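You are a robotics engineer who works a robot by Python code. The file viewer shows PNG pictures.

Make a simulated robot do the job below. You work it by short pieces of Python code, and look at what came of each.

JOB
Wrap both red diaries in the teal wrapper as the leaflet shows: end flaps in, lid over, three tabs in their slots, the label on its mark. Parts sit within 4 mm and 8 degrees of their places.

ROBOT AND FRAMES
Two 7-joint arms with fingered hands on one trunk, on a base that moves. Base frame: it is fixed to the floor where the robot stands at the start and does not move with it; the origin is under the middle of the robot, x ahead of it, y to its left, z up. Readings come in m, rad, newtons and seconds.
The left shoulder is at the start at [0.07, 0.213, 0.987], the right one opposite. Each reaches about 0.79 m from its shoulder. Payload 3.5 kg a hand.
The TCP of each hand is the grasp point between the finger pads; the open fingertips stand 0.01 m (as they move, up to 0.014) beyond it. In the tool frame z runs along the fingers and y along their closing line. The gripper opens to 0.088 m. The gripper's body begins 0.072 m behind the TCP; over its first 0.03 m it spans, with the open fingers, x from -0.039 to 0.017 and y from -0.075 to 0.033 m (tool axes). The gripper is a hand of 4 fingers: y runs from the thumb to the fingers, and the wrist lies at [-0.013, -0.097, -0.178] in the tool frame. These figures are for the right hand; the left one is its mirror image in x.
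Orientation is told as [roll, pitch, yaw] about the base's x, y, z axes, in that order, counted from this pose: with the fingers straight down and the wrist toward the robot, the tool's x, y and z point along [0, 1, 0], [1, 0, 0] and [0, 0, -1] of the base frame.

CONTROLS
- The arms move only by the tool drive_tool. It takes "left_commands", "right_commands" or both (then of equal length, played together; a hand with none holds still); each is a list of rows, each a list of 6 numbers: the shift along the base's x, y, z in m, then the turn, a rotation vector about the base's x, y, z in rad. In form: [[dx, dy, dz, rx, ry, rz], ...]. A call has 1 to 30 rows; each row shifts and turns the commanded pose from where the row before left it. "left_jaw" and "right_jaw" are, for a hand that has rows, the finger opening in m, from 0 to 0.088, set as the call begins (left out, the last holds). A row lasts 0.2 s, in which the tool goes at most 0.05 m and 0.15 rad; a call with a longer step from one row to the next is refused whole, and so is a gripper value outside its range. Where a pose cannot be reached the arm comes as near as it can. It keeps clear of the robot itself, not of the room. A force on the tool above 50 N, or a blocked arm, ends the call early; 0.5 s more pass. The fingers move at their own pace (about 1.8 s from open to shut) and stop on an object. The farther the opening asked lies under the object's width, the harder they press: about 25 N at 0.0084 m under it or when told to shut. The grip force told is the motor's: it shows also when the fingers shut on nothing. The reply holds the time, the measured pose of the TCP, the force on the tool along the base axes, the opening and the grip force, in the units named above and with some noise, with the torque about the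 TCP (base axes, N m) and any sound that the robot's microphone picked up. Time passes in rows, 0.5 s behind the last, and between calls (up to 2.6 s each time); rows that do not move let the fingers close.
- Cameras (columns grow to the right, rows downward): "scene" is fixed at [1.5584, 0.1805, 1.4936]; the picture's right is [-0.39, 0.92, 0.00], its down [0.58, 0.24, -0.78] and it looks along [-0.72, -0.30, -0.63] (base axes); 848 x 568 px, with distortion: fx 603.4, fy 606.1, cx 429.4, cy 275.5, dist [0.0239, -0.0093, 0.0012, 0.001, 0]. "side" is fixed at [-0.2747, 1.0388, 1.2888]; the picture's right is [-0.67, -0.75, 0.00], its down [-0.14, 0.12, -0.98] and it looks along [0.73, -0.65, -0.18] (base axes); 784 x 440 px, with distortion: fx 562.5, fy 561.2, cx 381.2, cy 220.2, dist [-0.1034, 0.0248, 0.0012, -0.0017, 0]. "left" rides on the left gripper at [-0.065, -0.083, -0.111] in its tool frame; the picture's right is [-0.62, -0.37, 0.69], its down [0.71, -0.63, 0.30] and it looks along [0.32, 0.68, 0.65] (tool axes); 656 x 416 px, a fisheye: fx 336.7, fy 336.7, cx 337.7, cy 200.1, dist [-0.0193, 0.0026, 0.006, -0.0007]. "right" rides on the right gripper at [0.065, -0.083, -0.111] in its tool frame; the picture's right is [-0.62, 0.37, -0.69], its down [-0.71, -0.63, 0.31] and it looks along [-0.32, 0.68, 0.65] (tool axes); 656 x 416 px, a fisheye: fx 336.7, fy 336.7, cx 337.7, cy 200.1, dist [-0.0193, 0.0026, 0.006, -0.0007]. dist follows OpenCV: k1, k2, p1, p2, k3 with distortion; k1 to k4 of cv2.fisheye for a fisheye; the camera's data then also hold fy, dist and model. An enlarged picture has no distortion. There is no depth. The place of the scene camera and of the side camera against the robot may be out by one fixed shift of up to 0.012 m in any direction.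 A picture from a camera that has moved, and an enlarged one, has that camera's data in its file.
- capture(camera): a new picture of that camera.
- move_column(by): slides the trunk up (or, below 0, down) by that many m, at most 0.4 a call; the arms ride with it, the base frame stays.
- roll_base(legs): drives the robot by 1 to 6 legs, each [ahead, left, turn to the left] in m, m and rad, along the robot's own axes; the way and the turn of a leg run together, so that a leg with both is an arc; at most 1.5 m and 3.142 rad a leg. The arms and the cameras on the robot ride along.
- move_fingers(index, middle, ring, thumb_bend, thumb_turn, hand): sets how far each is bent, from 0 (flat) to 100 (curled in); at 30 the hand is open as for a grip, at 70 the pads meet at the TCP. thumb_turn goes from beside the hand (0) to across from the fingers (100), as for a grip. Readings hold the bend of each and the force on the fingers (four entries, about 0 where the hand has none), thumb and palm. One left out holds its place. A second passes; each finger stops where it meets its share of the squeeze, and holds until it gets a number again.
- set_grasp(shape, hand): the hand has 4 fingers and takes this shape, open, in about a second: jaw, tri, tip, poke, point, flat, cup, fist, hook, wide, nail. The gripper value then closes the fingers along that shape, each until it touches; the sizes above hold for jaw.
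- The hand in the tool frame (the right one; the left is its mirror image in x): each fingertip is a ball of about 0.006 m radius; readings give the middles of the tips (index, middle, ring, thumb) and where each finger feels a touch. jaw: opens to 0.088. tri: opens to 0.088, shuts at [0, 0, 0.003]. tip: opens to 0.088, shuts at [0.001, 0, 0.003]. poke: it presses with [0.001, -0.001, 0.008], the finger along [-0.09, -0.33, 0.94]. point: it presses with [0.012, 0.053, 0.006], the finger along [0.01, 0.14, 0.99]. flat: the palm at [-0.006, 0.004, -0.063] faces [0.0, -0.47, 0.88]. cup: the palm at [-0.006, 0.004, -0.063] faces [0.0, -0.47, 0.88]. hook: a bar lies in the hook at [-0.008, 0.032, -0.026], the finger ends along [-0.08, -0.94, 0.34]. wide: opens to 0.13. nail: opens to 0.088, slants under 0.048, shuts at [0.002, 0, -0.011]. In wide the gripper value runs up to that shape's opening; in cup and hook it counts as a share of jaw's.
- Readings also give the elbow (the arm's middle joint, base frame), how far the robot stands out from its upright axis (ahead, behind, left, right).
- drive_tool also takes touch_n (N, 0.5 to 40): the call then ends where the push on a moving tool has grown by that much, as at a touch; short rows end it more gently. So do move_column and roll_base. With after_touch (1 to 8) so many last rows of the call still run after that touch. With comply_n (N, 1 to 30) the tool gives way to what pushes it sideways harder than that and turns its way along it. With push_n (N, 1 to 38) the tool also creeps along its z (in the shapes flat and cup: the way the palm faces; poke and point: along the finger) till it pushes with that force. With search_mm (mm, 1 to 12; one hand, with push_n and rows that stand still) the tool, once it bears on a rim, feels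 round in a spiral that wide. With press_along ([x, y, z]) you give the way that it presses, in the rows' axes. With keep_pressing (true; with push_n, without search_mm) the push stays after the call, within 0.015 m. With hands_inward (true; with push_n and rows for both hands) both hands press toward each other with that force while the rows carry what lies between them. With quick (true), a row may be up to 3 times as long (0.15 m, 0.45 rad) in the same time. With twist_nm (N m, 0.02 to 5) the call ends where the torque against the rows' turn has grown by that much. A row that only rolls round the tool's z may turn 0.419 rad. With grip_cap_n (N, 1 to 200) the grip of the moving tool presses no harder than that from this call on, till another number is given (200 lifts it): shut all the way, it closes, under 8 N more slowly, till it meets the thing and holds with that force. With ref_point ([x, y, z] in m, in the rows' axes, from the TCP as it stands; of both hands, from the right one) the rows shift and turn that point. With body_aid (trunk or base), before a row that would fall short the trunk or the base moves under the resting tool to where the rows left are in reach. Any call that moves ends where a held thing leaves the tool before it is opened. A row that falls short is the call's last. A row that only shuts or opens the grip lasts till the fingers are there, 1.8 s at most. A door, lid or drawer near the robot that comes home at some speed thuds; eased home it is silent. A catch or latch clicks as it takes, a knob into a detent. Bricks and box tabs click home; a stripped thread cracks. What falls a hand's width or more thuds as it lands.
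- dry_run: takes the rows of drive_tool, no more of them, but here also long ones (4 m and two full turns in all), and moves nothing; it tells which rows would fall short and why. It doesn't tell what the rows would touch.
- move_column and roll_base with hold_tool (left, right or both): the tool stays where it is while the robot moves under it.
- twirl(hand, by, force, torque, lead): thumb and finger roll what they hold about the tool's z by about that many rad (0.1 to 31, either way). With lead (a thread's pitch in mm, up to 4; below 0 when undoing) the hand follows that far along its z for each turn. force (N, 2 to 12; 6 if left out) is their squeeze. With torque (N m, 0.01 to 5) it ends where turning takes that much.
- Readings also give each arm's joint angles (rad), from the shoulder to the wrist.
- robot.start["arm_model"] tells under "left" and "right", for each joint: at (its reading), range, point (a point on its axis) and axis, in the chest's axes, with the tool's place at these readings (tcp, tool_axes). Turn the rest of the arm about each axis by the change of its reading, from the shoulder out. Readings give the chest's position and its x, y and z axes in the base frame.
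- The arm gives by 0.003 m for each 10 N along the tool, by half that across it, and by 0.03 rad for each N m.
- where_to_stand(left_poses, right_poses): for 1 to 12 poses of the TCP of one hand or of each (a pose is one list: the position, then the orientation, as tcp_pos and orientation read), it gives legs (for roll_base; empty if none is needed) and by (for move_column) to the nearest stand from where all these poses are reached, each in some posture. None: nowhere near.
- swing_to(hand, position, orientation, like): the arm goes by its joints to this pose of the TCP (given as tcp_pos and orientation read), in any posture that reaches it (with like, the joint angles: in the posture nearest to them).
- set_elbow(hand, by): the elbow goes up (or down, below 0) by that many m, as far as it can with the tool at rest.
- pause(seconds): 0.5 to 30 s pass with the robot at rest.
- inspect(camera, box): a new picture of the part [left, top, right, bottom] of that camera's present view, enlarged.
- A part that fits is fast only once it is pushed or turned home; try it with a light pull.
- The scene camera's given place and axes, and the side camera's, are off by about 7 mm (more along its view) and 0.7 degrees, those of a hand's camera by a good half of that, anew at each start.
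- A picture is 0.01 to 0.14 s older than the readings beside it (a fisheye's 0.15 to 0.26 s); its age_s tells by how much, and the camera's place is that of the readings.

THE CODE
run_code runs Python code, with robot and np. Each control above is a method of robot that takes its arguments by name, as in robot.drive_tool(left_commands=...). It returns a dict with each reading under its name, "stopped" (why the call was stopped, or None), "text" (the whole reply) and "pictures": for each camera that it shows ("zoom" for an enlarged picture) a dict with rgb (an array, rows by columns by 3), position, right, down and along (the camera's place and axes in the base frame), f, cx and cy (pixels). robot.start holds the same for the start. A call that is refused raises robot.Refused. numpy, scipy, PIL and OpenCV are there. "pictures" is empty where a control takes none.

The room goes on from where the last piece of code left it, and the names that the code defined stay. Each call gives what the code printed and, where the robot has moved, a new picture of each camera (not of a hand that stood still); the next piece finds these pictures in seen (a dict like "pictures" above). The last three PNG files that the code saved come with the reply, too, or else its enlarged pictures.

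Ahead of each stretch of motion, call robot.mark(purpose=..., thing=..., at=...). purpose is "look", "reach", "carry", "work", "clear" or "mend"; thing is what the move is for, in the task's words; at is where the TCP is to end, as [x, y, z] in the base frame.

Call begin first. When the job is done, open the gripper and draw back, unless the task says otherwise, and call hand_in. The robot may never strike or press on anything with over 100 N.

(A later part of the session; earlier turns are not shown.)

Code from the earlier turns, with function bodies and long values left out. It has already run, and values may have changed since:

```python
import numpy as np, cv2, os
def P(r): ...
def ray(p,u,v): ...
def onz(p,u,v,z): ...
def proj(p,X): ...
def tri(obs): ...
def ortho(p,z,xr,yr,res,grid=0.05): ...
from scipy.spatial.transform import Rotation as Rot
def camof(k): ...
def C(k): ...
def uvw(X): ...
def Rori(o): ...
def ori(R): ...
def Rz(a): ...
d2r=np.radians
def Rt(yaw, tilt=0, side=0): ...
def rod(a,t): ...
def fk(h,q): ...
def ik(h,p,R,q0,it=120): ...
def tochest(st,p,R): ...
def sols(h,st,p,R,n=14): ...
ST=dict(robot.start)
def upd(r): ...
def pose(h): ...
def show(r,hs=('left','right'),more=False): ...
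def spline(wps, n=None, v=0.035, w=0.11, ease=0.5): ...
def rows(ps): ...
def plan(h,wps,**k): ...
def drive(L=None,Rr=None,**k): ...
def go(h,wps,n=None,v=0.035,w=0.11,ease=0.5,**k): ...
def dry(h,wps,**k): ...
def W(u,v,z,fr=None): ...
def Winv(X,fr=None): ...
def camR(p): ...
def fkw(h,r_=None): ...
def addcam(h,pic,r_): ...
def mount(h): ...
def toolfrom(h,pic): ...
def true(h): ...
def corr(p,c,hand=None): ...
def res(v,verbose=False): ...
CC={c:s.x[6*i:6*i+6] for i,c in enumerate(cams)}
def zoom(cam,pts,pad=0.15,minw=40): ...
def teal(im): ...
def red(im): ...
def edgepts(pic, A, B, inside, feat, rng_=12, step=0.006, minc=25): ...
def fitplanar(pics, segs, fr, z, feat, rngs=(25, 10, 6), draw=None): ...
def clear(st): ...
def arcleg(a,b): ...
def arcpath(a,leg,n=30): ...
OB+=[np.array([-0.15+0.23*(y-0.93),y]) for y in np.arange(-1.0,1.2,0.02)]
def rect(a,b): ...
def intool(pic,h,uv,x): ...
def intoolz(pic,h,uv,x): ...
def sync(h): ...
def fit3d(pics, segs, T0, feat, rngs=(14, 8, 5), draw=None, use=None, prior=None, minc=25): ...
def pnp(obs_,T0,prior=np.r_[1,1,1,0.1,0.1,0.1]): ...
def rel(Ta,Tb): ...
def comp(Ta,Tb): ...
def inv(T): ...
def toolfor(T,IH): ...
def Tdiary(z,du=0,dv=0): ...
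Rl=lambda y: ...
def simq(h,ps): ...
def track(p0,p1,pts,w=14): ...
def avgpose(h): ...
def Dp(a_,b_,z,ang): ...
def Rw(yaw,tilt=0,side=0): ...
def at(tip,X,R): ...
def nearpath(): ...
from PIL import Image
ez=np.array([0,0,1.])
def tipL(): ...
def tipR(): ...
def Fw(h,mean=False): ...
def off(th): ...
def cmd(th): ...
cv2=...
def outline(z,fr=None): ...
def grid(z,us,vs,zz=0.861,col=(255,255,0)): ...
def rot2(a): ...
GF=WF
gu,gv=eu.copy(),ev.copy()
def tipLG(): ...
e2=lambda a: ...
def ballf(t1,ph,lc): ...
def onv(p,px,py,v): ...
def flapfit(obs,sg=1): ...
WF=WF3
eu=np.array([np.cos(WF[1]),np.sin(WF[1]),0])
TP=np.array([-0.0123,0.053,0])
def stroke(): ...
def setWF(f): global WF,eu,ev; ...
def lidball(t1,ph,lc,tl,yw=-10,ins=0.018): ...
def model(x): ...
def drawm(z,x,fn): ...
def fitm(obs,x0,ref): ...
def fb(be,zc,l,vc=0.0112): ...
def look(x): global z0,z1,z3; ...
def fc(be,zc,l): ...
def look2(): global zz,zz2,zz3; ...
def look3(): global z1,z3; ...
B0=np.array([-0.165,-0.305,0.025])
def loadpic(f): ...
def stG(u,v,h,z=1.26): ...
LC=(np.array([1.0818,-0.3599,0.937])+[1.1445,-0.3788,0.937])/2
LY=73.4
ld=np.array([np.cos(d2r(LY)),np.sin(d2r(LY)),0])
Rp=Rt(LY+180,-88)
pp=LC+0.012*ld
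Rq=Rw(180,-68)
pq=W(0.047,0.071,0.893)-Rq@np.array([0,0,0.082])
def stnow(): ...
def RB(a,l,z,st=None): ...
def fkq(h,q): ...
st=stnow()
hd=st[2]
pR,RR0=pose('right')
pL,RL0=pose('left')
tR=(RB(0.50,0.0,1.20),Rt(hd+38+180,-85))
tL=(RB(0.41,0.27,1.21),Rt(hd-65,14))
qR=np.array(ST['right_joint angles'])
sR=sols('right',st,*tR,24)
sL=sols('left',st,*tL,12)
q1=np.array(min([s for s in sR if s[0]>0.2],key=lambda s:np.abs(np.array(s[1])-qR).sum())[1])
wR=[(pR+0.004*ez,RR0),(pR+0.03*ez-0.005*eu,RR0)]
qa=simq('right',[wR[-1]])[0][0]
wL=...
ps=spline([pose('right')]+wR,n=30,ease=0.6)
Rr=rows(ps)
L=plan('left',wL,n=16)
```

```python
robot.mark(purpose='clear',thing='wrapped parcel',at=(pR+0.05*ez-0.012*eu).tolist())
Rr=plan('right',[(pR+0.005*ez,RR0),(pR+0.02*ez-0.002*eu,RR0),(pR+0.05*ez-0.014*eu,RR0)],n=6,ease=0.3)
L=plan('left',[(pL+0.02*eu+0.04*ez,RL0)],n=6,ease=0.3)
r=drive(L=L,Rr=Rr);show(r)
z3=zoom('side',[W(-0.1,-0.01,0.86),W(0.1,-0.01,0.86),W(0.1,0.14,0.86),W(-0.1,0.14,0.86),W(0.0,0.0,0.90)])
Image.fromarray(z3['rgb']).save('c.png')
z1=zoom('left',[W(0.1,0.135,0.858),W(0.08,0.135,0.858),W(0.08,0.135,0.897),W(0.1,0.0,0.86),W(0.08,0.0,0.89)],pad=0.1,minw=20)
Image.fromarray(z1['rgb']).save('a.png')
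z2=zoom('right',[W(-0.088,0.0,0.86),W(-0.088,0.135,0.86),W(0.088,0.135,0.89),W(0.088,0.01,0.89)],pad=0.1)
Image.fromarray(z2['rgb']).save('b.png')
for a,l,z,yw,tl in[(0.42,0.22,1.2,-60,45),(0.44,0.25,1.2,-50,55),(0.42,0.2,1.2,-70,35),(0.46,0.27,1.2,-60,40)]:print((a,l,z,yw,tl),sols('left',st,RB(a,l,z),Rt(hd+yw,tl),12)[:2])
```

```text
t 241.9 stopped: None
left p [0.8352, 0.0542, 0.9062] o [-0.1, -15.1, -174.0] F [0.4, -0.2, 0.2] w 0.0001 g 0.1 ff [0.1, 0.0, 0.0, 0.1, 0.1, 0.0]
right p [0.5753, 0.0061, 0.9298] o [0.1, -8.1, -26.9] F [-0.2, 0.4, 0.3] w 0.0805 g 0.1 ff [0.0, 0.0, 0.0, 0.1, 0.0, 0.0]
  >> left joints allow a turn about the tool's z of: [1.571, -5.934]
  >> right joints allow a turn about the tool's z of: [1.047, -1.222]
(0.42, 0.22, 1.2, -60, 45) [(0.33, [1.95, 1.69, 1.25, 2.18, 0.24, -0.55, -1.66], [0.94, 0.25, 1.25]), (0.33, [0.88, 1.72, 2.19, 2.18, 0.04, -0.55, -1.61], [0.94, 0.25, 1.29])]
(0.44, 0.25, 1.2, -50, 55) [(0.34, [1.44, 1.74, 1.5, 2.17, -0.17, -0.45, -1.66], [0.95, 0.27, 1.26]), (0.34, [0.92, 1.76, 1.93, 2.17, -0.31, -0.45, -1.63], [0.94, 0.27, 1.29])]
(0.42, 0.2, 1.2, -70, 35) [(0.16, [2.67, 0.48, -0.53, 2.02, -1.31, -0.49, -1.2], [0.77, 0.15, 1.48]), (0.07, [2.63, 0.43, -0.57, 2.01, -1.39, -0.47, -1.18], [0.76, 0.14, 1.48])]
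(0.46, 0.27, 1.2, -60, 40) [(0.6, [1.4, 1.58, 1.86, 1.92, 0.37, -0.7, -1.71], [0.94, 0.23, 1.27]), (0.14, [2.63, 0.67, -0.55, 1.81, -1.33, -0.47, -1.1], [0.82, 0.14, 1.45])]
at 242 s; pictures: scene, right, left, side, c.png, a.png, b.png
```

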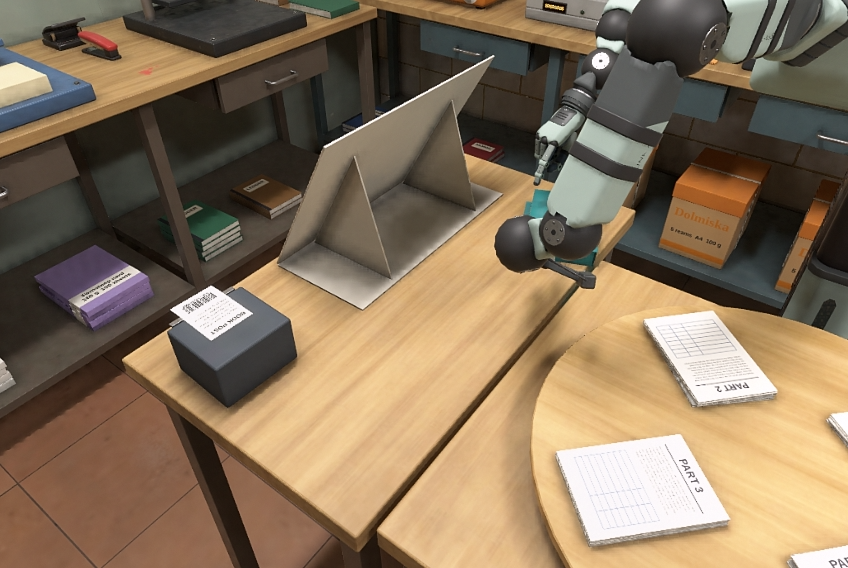

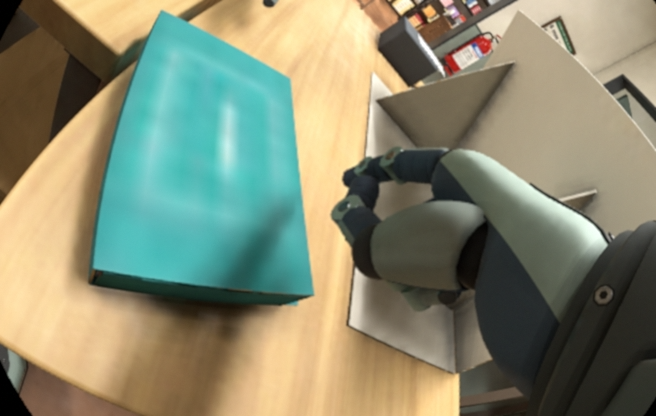

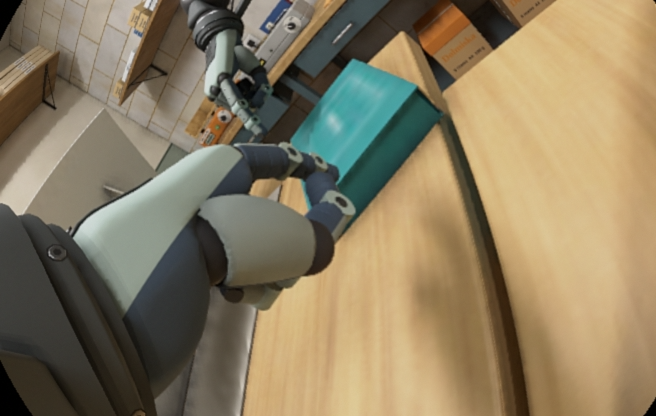

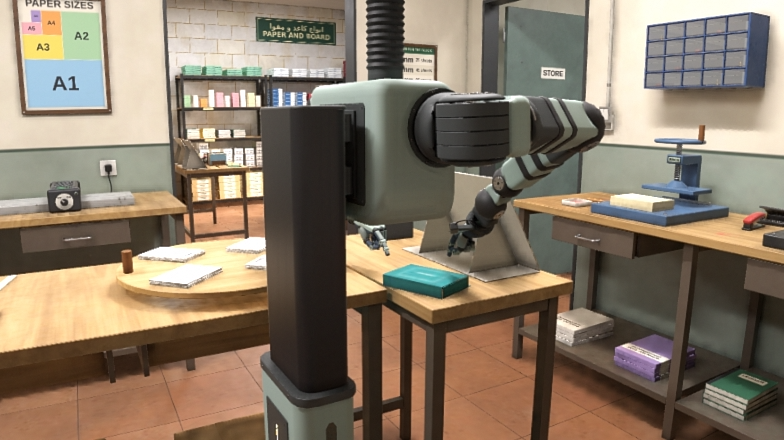

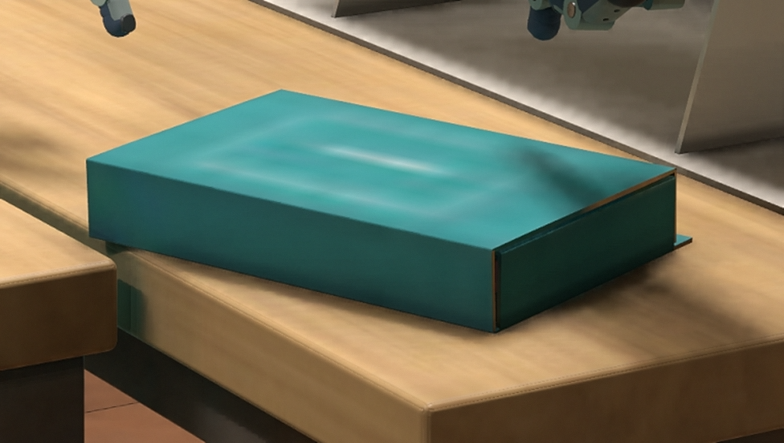

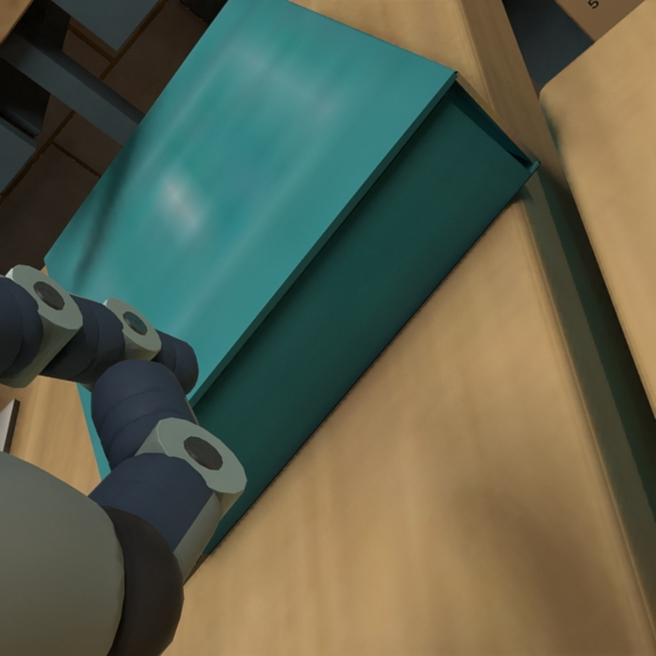

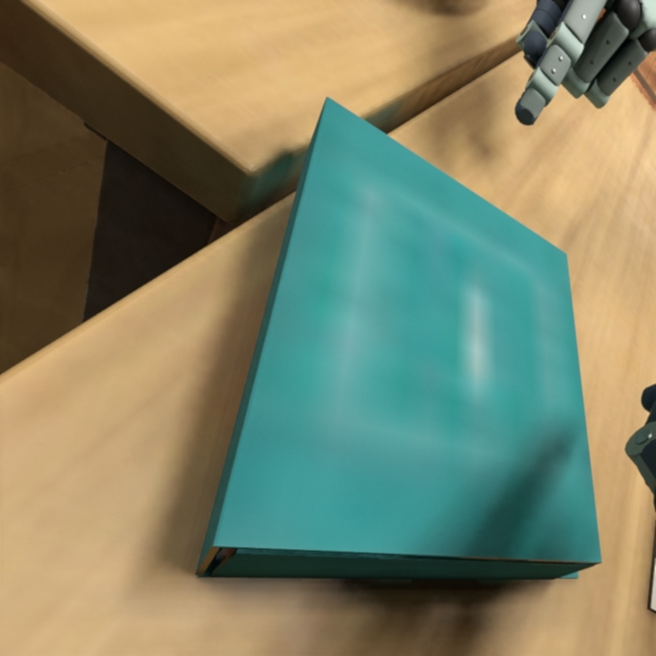

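```python
zR=z2;zS=z3;zL=z1
za=zoom('right',[W(-0.092,0.135,0.858),W(-0.08,0.12,0.86),W(-0.092,0.135,0.895),W(-0.09,0.115,0.893)],pad=0.1,minw=20)
Image.fromarray((255*(za['rgb']/255.)**0.5).astype(np.uint8)).save('a.png')
zb=zoom('side',[W(-0.092,0.135,0.858),W(-0.08,0.135,0.86),W(-0.092,0.0,0.895),W(-0.09,0.0,0.858),W(-0.088,0.135,0.895)],pad=0.1,minw=20)
Image.fromarray((255*(zb['rgb']/255.)**0.6).astype(np.uint8)).save('b.png')
# rectify the lid from the right camera
cor=[(328,97),(566,253),(601,563),(215,547)]
print([Winv(onz(zR,*c,0.8922)).tolist() for c in cor])
Hh=cv2.getPerspectiveTransform(np.float32(cor),np.float32([[880,0],[880,610],[0,610],[0,0]]))
im=cv2.warpPerspective(zR['rgb'],Hh,(880,610));g=im[...,0].astype(float)
g=np.clip((g-np.percentile(g,5))/(np.percentile(g,99)-np.percentile(g,5)),0,1);Image.fromarray((g*255).astype(np.uint8)).save('c.png')
```

```text
[[0.0874, 0.136, 0.8922], [0.0908, 0.0135, 0.8922], [-0.0877, 0.012, 0.8922], [-0.0892, 0.1343, 0.8922]]
at 242 s; pictures: a.png, b.png, c.png
```

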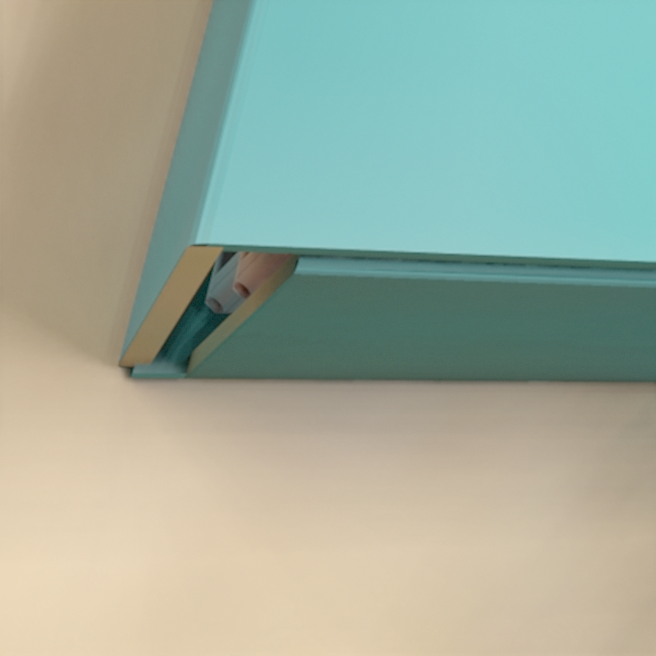

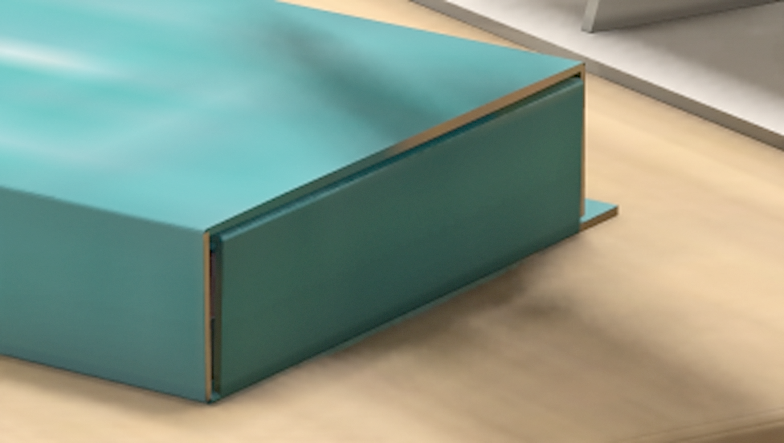

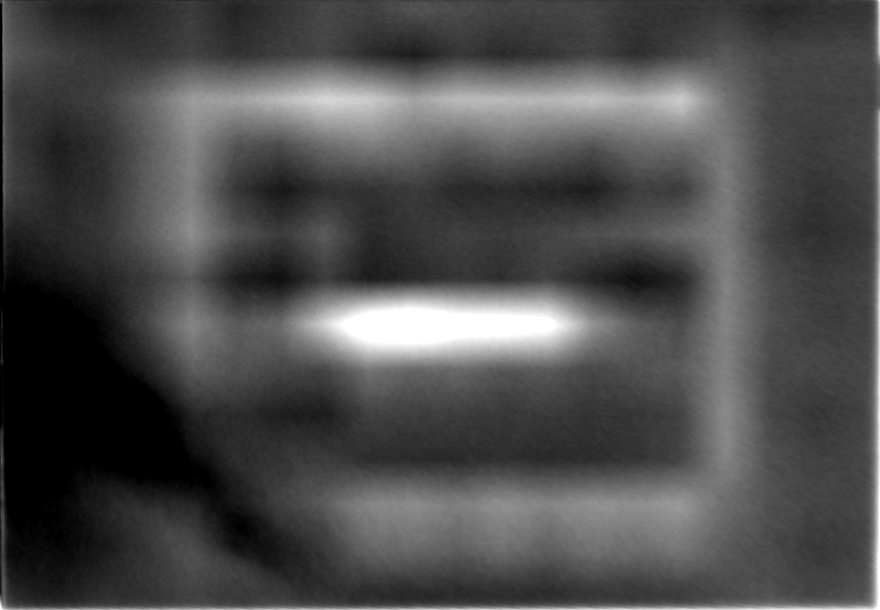

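```python
zc=zoom('right',[W(-0.089,0.136,0.862),W(-0.08,0.124,0.862),W(-0.089,0.136,0.893),W(-0.089,0.122,0.893)],pad=0.0,minw=12)
im=(255*np.clip(zc['rgb']/255.*1.6,0,1)**0.5).astype(np.uint8);Image.fromarray(im).save('a.png')
print('cam',Winv(za['position']))
for nm,q,zz_ in[('back wall bottom',(137,365),0.862),('back wall top',(205,249),0.8915),('near wall bottom',(188,372),0.862),('near wall top',(298,268),0.8883),('top spine',(243,290),0.8797),('low spine',(218,304),0.8684)]:print(nm,Winv(onz(za,*q,zz_)))
zd=zoom('left',[W(0.089,0.136,0.862),W(0.08,0.124,0.862),W(0.089,0.136,0.893),W(0.089,0.122,0.893)],pad=0.1,minw=12)
im=(255*np.clip(zd['rgb']/255.*1.6,0,1)**0.5).astype(np.uint8);Image.fromarray(im).save('b.png')
ze=zoom('side',[W(-0.089,0.136,0.862),W(-0.08,0.124,0.862),W(-0.089,0.136,0.893),W(-0.089,0.122,0.893)],pad=0.1,minw=12)
im=(255*np.clip(ze['rgb']/255.*1.6,0,1)**0.5).astype(np.uint8);Image.fromarray(im).save('c.png')
```

```text
cam [-0.1245  0.152   1.029 ]
back wall bottom [-0.0887  0.132   0.862 ]
back wall top [-0.089   0.1341  0.8915]
near wall bottom [-0.0891  0.1296  0.862 ]
near wall top [-0.089   0.1296  0.8883]
top spine [-0.0882  0.1305  0.8797]
low spine [-0.0864  0.1299  0.8684]
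at 242 s; pictures: a.png, b.png, c.png
```

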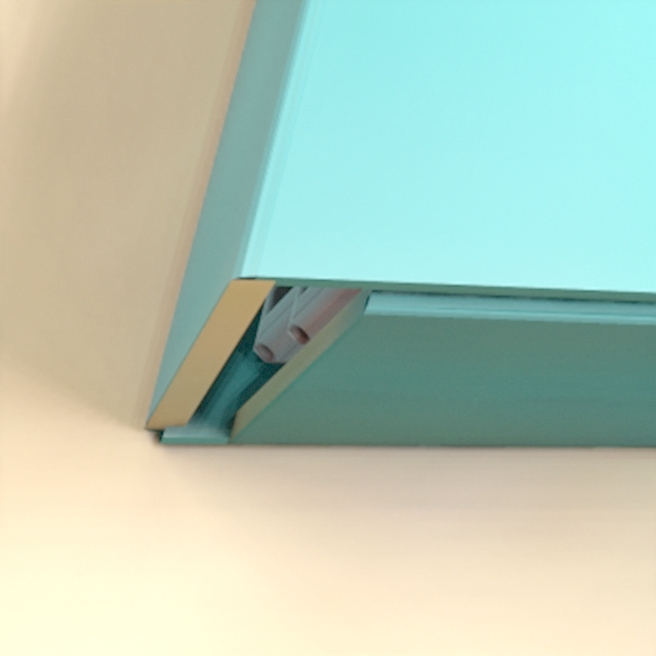

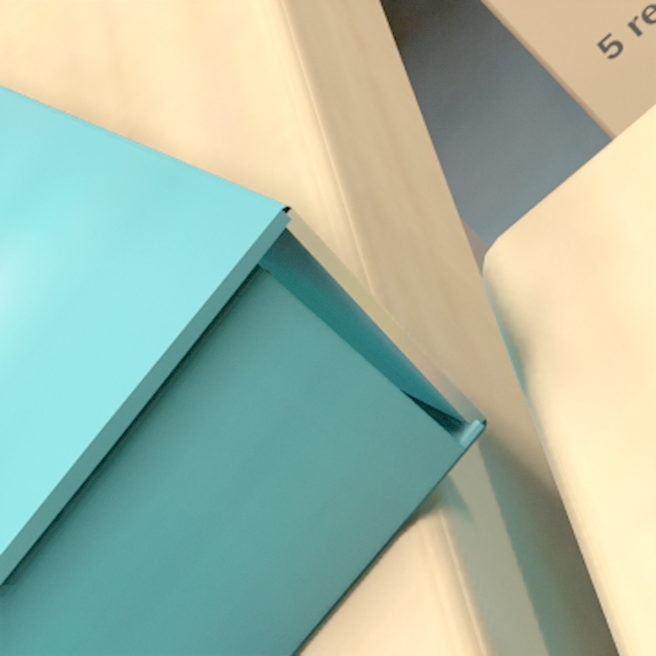

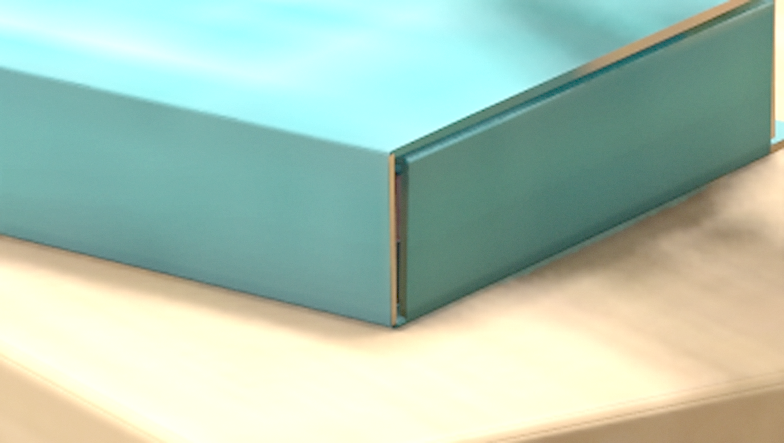

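```python
for h in('left','right'):p,R=avgpose(h);ST[h+'_tcp_pos']=p.tolist()
pL,RL0=pose('left')
tL=(RB(0.46,0.27,1.2),Rt(hd-60,38))
wL=[(pL*0.55+tL[0]*0.45+0.03*eu+0.04*ez+0.03*gv,Rot.from_matrix([RL0,tL[1]]).mean().as_matrix()),tL]
ps=spline([pose('right')]+wR[2:],n=30,ease=0.25);Rr=rows(ps);L=plan('left',wL,n=16)
print(np.linalg.norm(np.array(Rr)[:,3:],axis=1).max(),[Winv(w[0],GF) for w in wL])
for i,(q,e,pts) in enumerate(simq('left',spline([pose('left')]+wL,n=16))):
    if i%4==0:print(q.round(2),round(e,4),Winv(pts[5],GF))
d=robot.dry_run(left_commands=L+[[0]*6]*14,right_commands=Rr);print(d['text'])
if 'every row' in d['text']:
    robot.mark(purpose='reach',thing='label on the printer',at=pp.tolist())
    r=drive(L=L,Rr=Rr);show(r,more=True)
    r=upd(robot.set_grasp(shape='jaw',hand='right'));print(ST['right_fingertips'],ST['stands out'])
```

```text
0.13621074189595817 [array([0.1212, 0.0881, 1.0785]), array([ 0.0021, -0.0565,  1.2   ])]
[ 2.23  1.2  -0.58  1.47 -0.82 -0.94 -1.97] 0.0 [0.3042 0.1679 1.0526]
[ 2.59  1.07 -0.91  1.63 -1.04 -0.96 -1.77] 0.0 [0.2968 0.168  1.1266]
[ 2.86  0.92 -0.99  1.8  -1.15 -0.93 -1.51] 0.0 [0.2687 0.1478 1.205 ]
[ 2.92  0.84 -0.75  1.89 -1.08 -0.77 -1.31] 0.0 [0.2153 0.0915 1.2591]
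[ 2.8   0.81 -0.43  1.87 -0.98 -0.59 -1.19] 0.0 [0.1652 0.0334 1.2805]
every row is in reach
left fingertips at the last pose, as now bent (base frame): [[0.582, -0.084, 1.234], [0.661, -0.08, 1.235], [0.669, -0.091, 1.238], [0.614, -0.071, 1.234]]
right fingertips at the last pose, as now bent (base frame): [[0.341, -0.065, 1.148], [0.339, -0.019, 1.21], [0.349, -0.009, 1.212], [0.328, -0.048, 1.176]]
t 249.0 stopped: None
left p [0.6252, -0.0826, 1.1996] o [0.2, -37.6, -162.4] F [0.1, -0.8, -0.4] w 0.0001 g 0.0 ff [0.0, 0.1, 0.0, 0.0, 0.0, 0.0]
   q [2.761, 0.749, -0.489, 1.857, -1.107, -0.56, -1.154] el [0.8351, 0.1693, 1.4443] 
   tips [[-0.0121, 0.0532, 0.0003], [0.0087, -0.0063, -0.0476], [0.0209, -0.0083, -0.0524], [-0.0161, 0.0266, -0.0222]] [29.0, 100.0, 100.0, 98.0, 87.0]
right p [0.3509, -0.0645, 1.1996] o [2.0, 84.9, 117.8] F [1.2, -0.3, 0.5] w 0.0805 g 0.0 ff [0.1, 0.0, 0.0, 0.0, 0.0, 0.0]
   q [1.953, 0.578, 1.583, 2.173, 1.089, 0.305, 2.522] el [0.0494, 0.1939, 1.3595] 
   tips [[0.0112, 0.0521, -0.0002], [-0.0077, -0.0055, -0.0484], [-0.0213, -0.0083, -0.0523], [0.0148, 0.0262, -0.0227]] [29.0, 100.0, 100.0, 99.0, 87.0]
  >> left joints allow a turn about the tool's z of: [1.92, -5.236]
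  >> right joints allow a turn about the tool's z of: [1.745, -1.222]
base [0.4567, 0.4274, -1.783] chest [0.4569, 0.423, 1.2624] [0.515, 0.265, 0.538, 0.407]
[[0.005, 0.0492, 0.0015], [-0.0094, 0.0461, 0.0024], [-0.0231, 0.0419, 0.0016], [0.0021, -0.0461, 0.0017]] [0.518, 0.265, 0.538, 0.407]
at 250 s; pictures: scene, right, left, side
```

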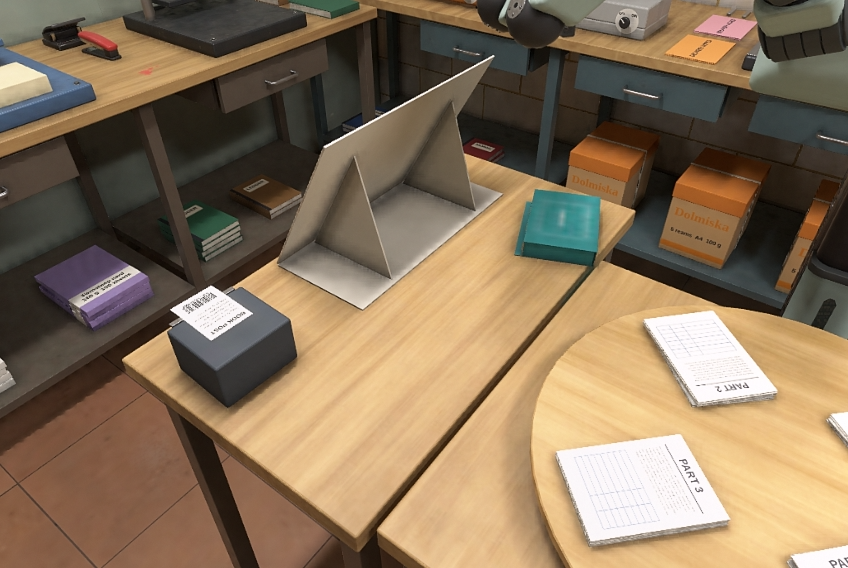

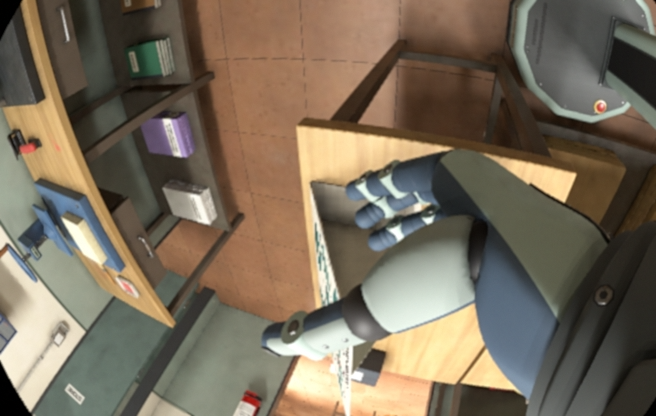

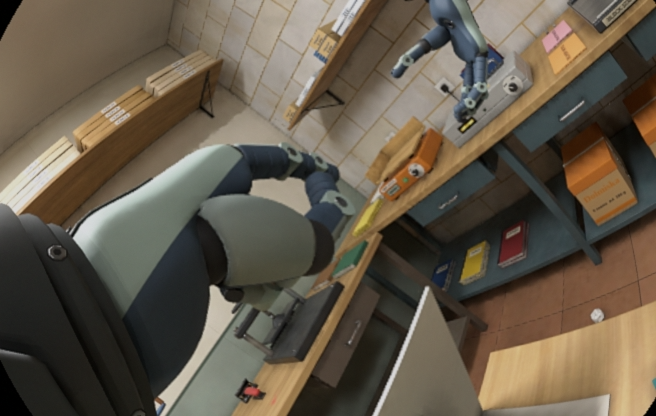

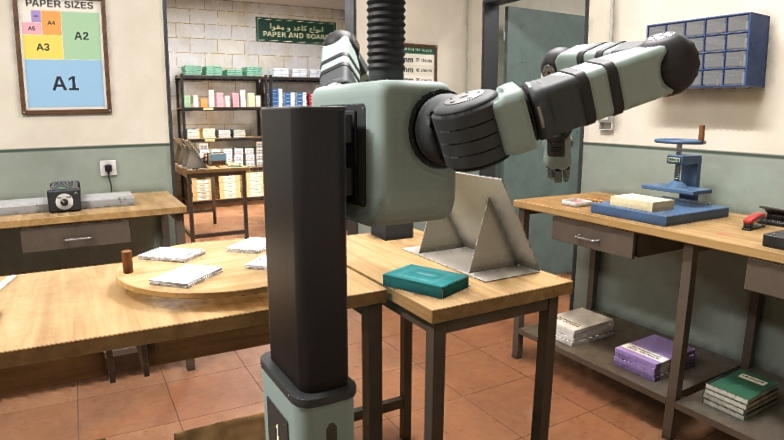

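```python
zr=corr(P(robot.inspect(camera='right',box=[370,0,656,190])),CC['right']);Image.fromarray((255*(zr['rgb']/255.)**0.6).astype(np.uint8)).save('a.png')
zl=corr(P(robot.inspect(camera='left',box=[560,280,640,350])),CC['left']);Image.fromarray(zl['rgb']).save('b.png')
zr2=corr(P(robot.inspect(camera='right',box=[360,20,440,100])),CC['right']);Image.fromarray((255*(zr2['rgb']/255.)**0.6).astype(np.uint8)).save('c.png')
fr_=corr(robot.capture(camera='right')['pictures']['right'],CC['right'])
print([Winv(onz(fr_,*q,0),GF) for q in[(212,76),(240,219)]],Winv(onz(fr_,175,325,0.86),GF),Winv(onz(fr_,90,170,0.86),GF))
```

```text
[array([ 0.0839, -1.1554,  0.    ]), array([ 1.0346, -1.1528,  0.    ])] [ 0.9515 -1.0217  0.86  ] [ 0.0685 -1.0213  0.86  ]
at 253 s; pictures: a.png, b.png, c.png
```

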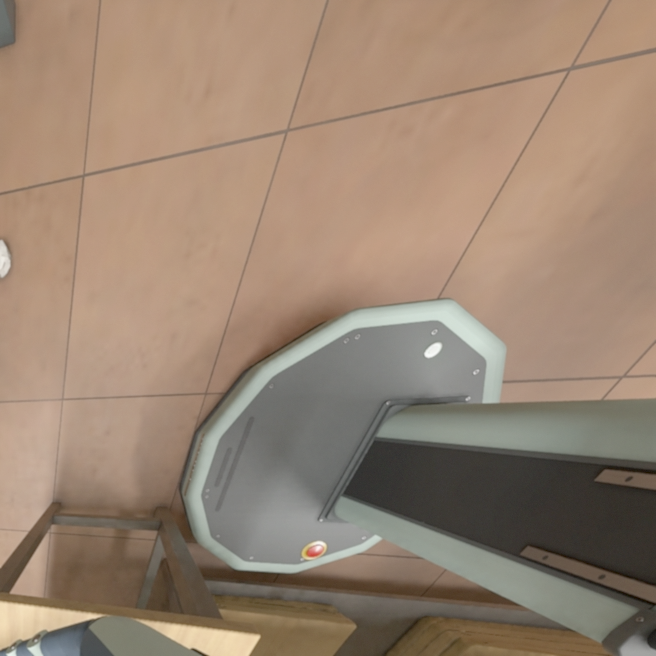

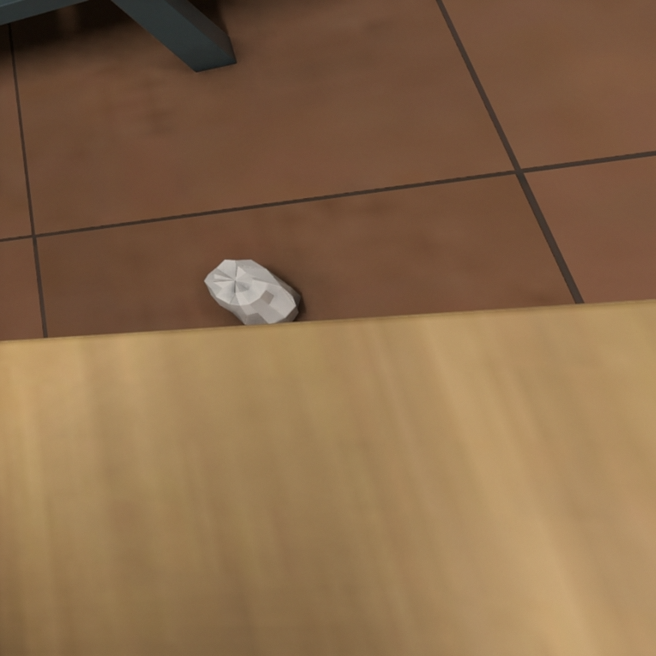

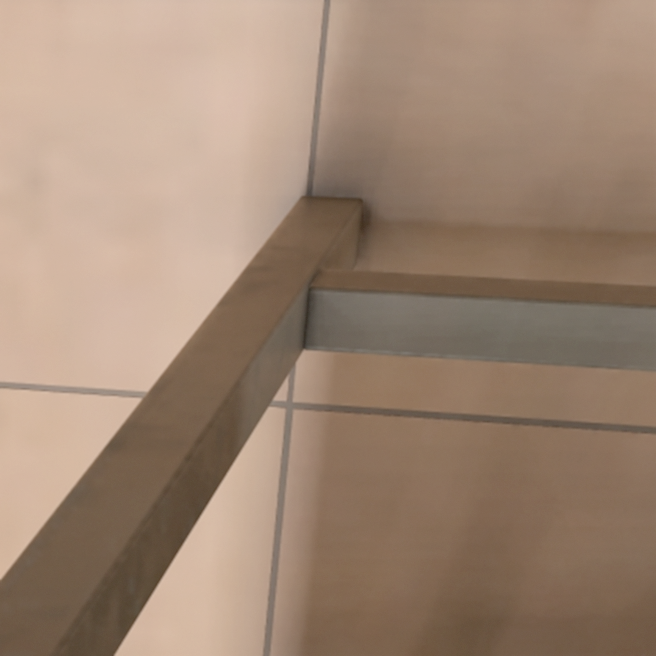

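```python
print('leg',[Winv(onz(zr2,*q,0),GF) for q in[(305,197),(360,199)]],Winv(onz(zr,163,508,0),GF))
print('ball',Winv(onz(zl,252,293,0.027),GF),Winv(B0,GF),Winv(onz(zr,-3,258,0.027),GF),'bench leg',Winv(onz(zl,215,67,0),GF))
b=ST['robot x, y, heading']
def inb(X):return (rot2(-b[2])@(X[:2]-np.array(b[:2]))).round(3).tolist()
for zt in (0.05,0.25,0.3):print(zt,[inb(onz(zr,*q,zt)) for q in[(181,490),(196,425),(250,368),(355,309),(452,299),(505,345),(195,540),(235,570),(290,574)]])
print('table corner',Winv(onz(fr_,298,124,0.86),GF),Winv(onz(fr_,576,174,0.86),GF),'leaflet', Winv(onz(fr_,311,181,0.863),GF))
```

```text
leg [array([-0.1368, -0.2539,  0.    ]), array([-0.1379, -0.2238,  0.    ])] [-0.1441  0.1259  0.    ]
ball [-0.7066 -0.462   0.027 ] [-0.7052 -0.4744  0.025 ] [-0.7154 -0.4744  0.027 ] bench leg [-1.0017 -0.4636  0.    ]
0.05 [[0.244, 0.074], [0.256, -0.09], [0.17, -0.202], [0.004, -0.286], [-0.158, -0.285], [-0.294, -0.206], [0.157, 0.222], [0.005, 0.313], [-0.151, 0.314]]
0.25 [[0.279, 0.043], [0.289, -0.094], [0.217, -0.188], [0.078, -0.259], [-0.059, -0.258], [-0.172, -0.191], [0.206, 0.167], [0.079, 0.244], [-0.052, 0.244]]
0.3 [[0.288, 0.035], [0.297, -0.095], [0.229, -0.185], [0.096, -0.252], [-0.034, -0.251], [-0.142, -0.188], [0.218, 0.154], [0.097, 0.227], [-0.028, 0.227]]
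table corner [-0.156  -0.2806  0.86  ] [-0.165   0.1563  0.86  ] leaflet [-0.0519 -0.2614  0.863 ]
at 253 s; pictures: none, as the robot has not moved
```

```python
half=[(0.265,0.08),(0.192,0.195),(0.04,0.277),(-0.115,0.277),(-0.24,0.198),(-0.265,0.10)];BP=np.array(half+[(x,-y) for x,y in half[::-1]])
def G2(u,v):return W(u,v,0,GF)[:2]
OB0=list(OB)
OBT=[G2(-0.137,v) for v in np.arange(-0.254,0.13,0.01)]+[G2(u,-0.254) for u in np.arange(-0.137,0.7,0.01)]
OBB=[G2(-0.708+0.03*np.cos(a),-0.47+0.03*np.sin(a)) for a in np.linspace(0,6.28,12)]
OB=OB0+OBT+OBB+[G2(u,-1.02) for u in np.arange(-1,1,0.03)]
def PG(u,v,h):return np.r_[G2(u,v),GF[1]+d2r(h)]
def route(ps):
    a=np.array(ST['robot x, y, heading']);legs=[]
    for b_ in ps:
        l=arcleg(a,b_);c=[clear([*s[:2],np.degrees(s[2])]) for s in arcpath(a,l,25)];print(np.round(l,3),'clear',np.round([c[0],min(c),c[-1]],3));legs.append(l);a=b_
    return legs
gh=20.7;Gc=np.array([-0.137,-0.254])-0.29*e2(gh);sd_=e2(gh-90)
Pin=PG(*(Gc-0.22*sd_),gh);Pout=PG(*(Gc+0.2*sd_),gh)
legs=route([PG(-0.47,0.21,-32),Pin,Pout,PG(-0.14,-0.62,38),PG(0.08,-0.58,50)])
```

```text
[ 0.072 -0.255  0.964] clear [0.028 0.028 0.059]
[ 0.02  -0.374  0.92 ] clear [0.059 0.054 0.054]
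[ 0.   -0.42  0.  ] clear [0.054 0.025 0.049]
[ 0.135 -0.164  0.302] clear [0.049 0.049 0.086]
[ 0.186 -0.124  0.209] clear [0.086 0.054 0.054]
at 253 s; pictures: none, as the robot has not moved
```

```python
import inspect as _I
print(ST.keys())
print(Pin,Pout)
legs=route([PG(-0.47,0.21,-32),Pin,Pout,PG(-0.14,-0.62,38),PG(0.08,-0.58,50)])
r=robot.capture(camera='scene'); Image.fromarray(r['pictures']['scene']['rgb']).save('s.png')
r=robot.capture(camera='side'); Image.fromarray(r['pictures']['side']['rgb']).save('sd.png')
```

```text
dict_keys(['stopped', 'text', 't', 'left_tcp_pos', 'left_orientation', 'left_contact_force', 'left_wrist_torque', 'left_width', 'left_gripper_force', 'left_shape', 'left_bend', 'left_finger forces', 'left_fingertips', 'left_joint angles', 'left_elbow', 'right_tcp_pos', 'right_orientation', 'right_contact_force', 'right_wrist_torque', 'right_width', 'right_gripper_force', 'right_shape', 'right_bend', 'right_finger forces', 'right_fingertips', 'right_joint angles', 'right_elbow', 'trunk travel left (down, up)', 'robot x, y, heading', 'stands out', 'chest position', 'chest axes', 'pictures', 'arm_model', "left joints allow a turn about the tool's z of", 'left_touch', 'stopped in row 10 (left hand)', 'cut short', 'left_mean force', 'right_mean force', 'stopped in row 5 (left hand)', 'stopped in row 13 (left hand)', 'stopped in row 7 (left hand)', 'stopped in row 6 (left hand)', "right joints allow a turn about the tool's z of", 'right_touch', 'stopped in row 7 (right hand)', 'stopped in row 11 (left hand)', 'heard'])
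[ 0.13017931 -0.0487086   0.10074699] [ 0.17242151 -0.46657891  0.10074699]
[ 0.072 -0.255  0.964] clear [0.028 0.028 0.059]
[ 0.02  -0.374  0.92 ] clear [0.059 0.054 0.054]
[ 0.   -0.42  0.  ] clear [0.054 0.025 0.049]
[ 0.135 -0.164  0.302] clear [0.049 0.049 0.086]
[ 0.186 -0.124  0.209] clear [0.086 0.054 0.054]
at 256 s; pictures: s.png, sd.png
```

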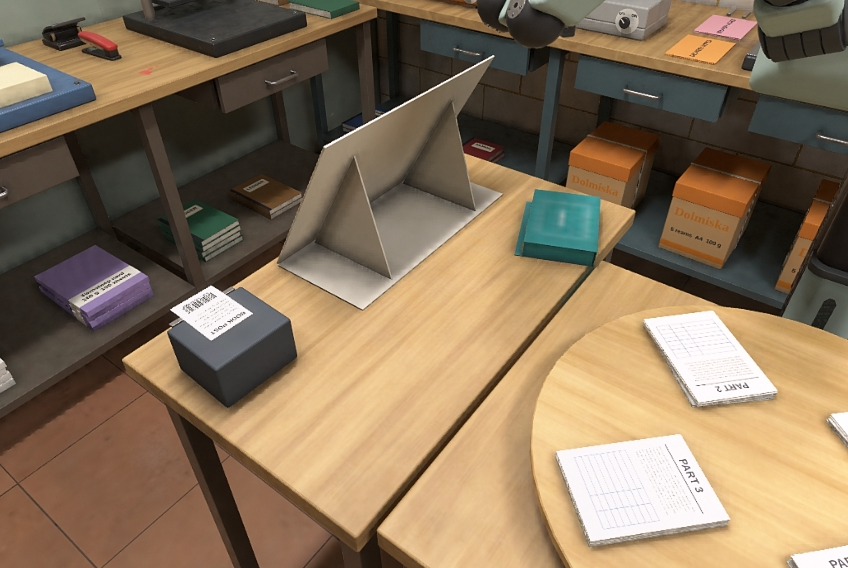

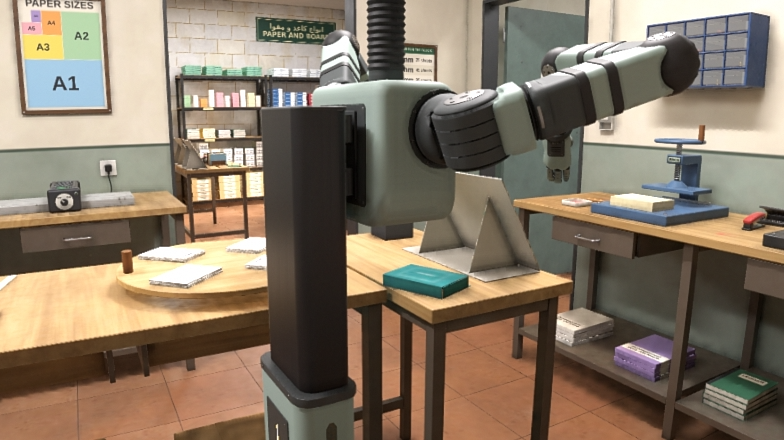

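```python
Rp=Rt(LY+180,-88);pp=LC+0.012*ld
robot.mark(purpose='reach',thing='label on the printer',at=pp.tolist())
p,R=pose('right')
r=drive(Rr=[[0,0,0.005,0,0,0],[0,0,0.01,0,0,0],[0,0,0.005,0,0,0]],right_jaw=0.032);show(r,('right',),True)
r=upd(robot.roll_base(legs=[list(map(float,l)) for l in legs[:2]]));show(r,more=True)
print(Pin)
legs2=route([Pout,PG(-0.14,-0.62,38),PG(0.08,-0.58,50)])
```

```text
t 256.7 stopped: None
right p [0.3519, -0.0641, 1.2188] o [2.0, 85.0, 118.0] F [-0.6, 0.4, -0.3] w 0.0402 g 0.0 ff [0.1, 0.0, 0.0, 0.0, 0.0, 0.1]
   q [2.0, 0.574, 1.606, 2.152, 1.112, 0.244, 2.536] el [0.0502, 0.1952, 1.373] 
   tips [[0.0051, 0.0239, 0.0034], [-0.0092, 0.0263, 0.0039], [-0.0229, 0.0265, -0.0008], [-0.0001, -0.026, 0.0034]] [53.0, 51.0, 51.0, 50.0, 100.0]
  >> right joints allow a turn about the tool's z of: [1.745, -1.222]
base [0.4567, 0.4274, -1.783] chest [0.4569, 0.423, 1.2624] [0.517, 0.265, 0.538, 0.406]
t 262.2 stopped: None
left p [0.5669, 0.2774, 1.1998] o [0.1, -37.9, -54.8] F [0.4, 0.3, 0.3] w 0.0001 g 0.0 ff [0.1, 0.0, 0.1, 0.0, 0.1, 0.0]
   q [2.758, 0.75, -0.485, 1.854, -1.107, -0.56, -1.15] el [0.2599, 0.401, 1.4448] 
   tips [[-0.0121, 0.0532, 0.0003], [0.0087, -0.0063, -0.0476], [0.0209, -0.0083, -0.0524], [-0.0161, 0.0266, -0.0222]] [29.0, 100.0, 100.0, 98.0, 87.0]
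right p [0.6304, 0.0122, 1.2199] o [2.8, 84.9, -133.6] F [-0.4, 0.5, 0.1] w 0.0329 g 0.0 ff [0.0, 0.0, 0.0, 0.0, 0.0, 0.1]
   q [2.002, 0.574, 1.606, 2.155, 1.112, 0.246, 2.538] el [0.4716, -0.3574, 1.3718] 
   tips [[0.0056, 0.0223, 0.0026], [-0.0093, 0.0229, 0.0024], [-0.0227, 0.0225, -0.0005], [0.0007, -0.0225, 0.0016]] [55.0, 55.0, 55.0, 55.0, 100.0]
base [0.1311, -0.035, 0.096] chest [0.1346, -0.0371, 1.2615] [0.516, 0.265, 0.54, 0.405]
[ 0.13017931 -0.0487086   0.10074699]
[-0.001 -0.434  0.005] clear [0.061 0.024 0.049]
[ 0.135 -0.164  0.302] clear [0.049 0.049 0.086]
[ 0.186 -0.124  0.209] clear [0.086 0.054 0.054]
at 262 s; pictures: scene, right, left, side
```

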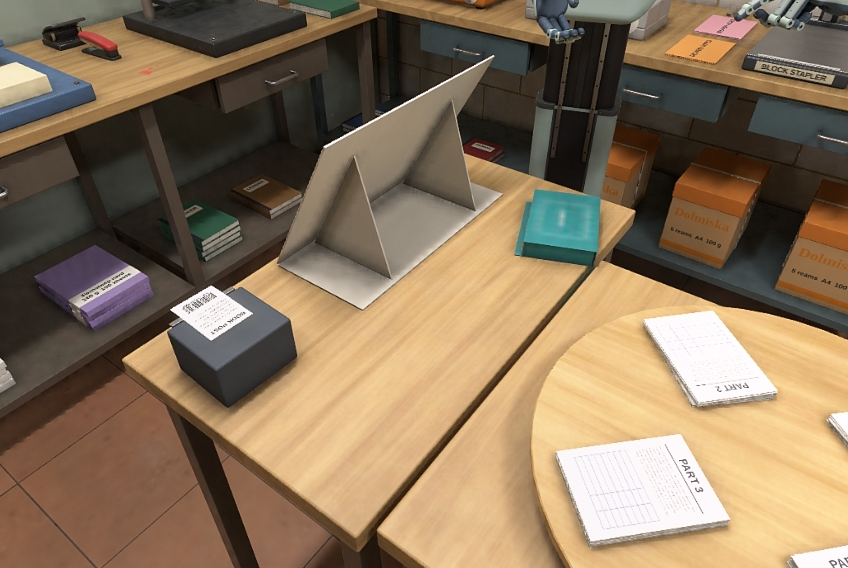

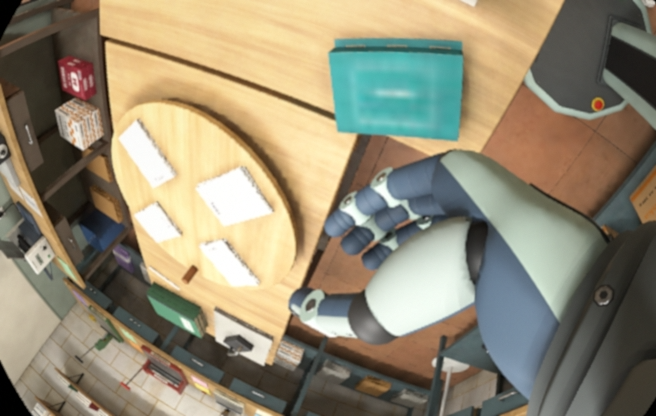

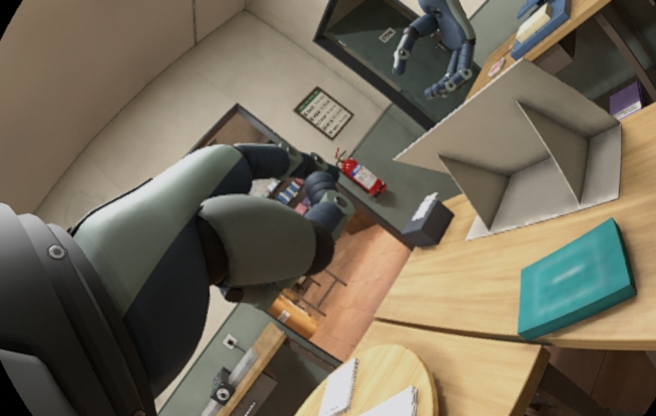

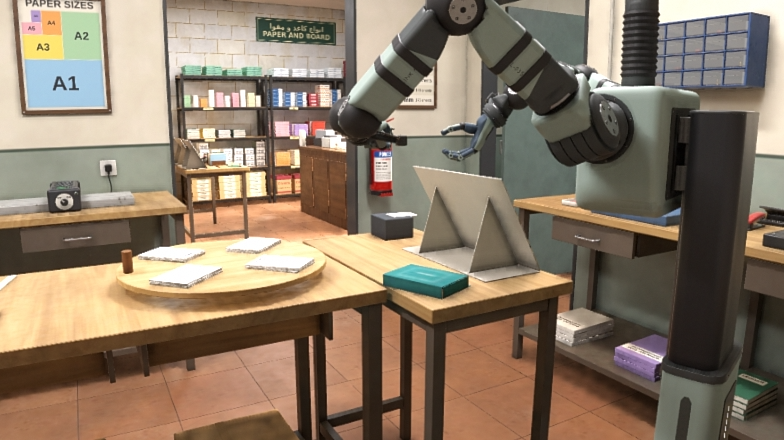

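```python
lidp=[W(u,v,z) for u in(-.09,.09) for v in(0.,.137) for z in (0.861,0.8922)]
ZL={}
for c in ['scene','right','left','side']:
    ZL[c]=zoom(c,lidp,0.12)
    print(c,ZL[c]['rgb'].shape)
for c in ['scene','right','left']:
    im=ZL[c]['rgb'].copy()
    for u in(-.088,.088):
        for v in (0.011,0.133):
            q=proj(ZL[c],W(u,v,0.8922))[0];cv2.circle(im,(int(round(q[0])),int(round(q[1]))),3,(255,0,0),1)
    Image.fromarray(im).save(f'z_{c}.png')
print(WF)
```

```text
scene (572, 848, 3)
right (656, 656, 3)
left (656, 656, 3)
side (443, 784, 3)
(array([ 0.66129661, -0.0203612 ]), np.float64(0.1511892285420405))
at 262 s; pictures: z_scene.png, z_right.png, z_left.png
```

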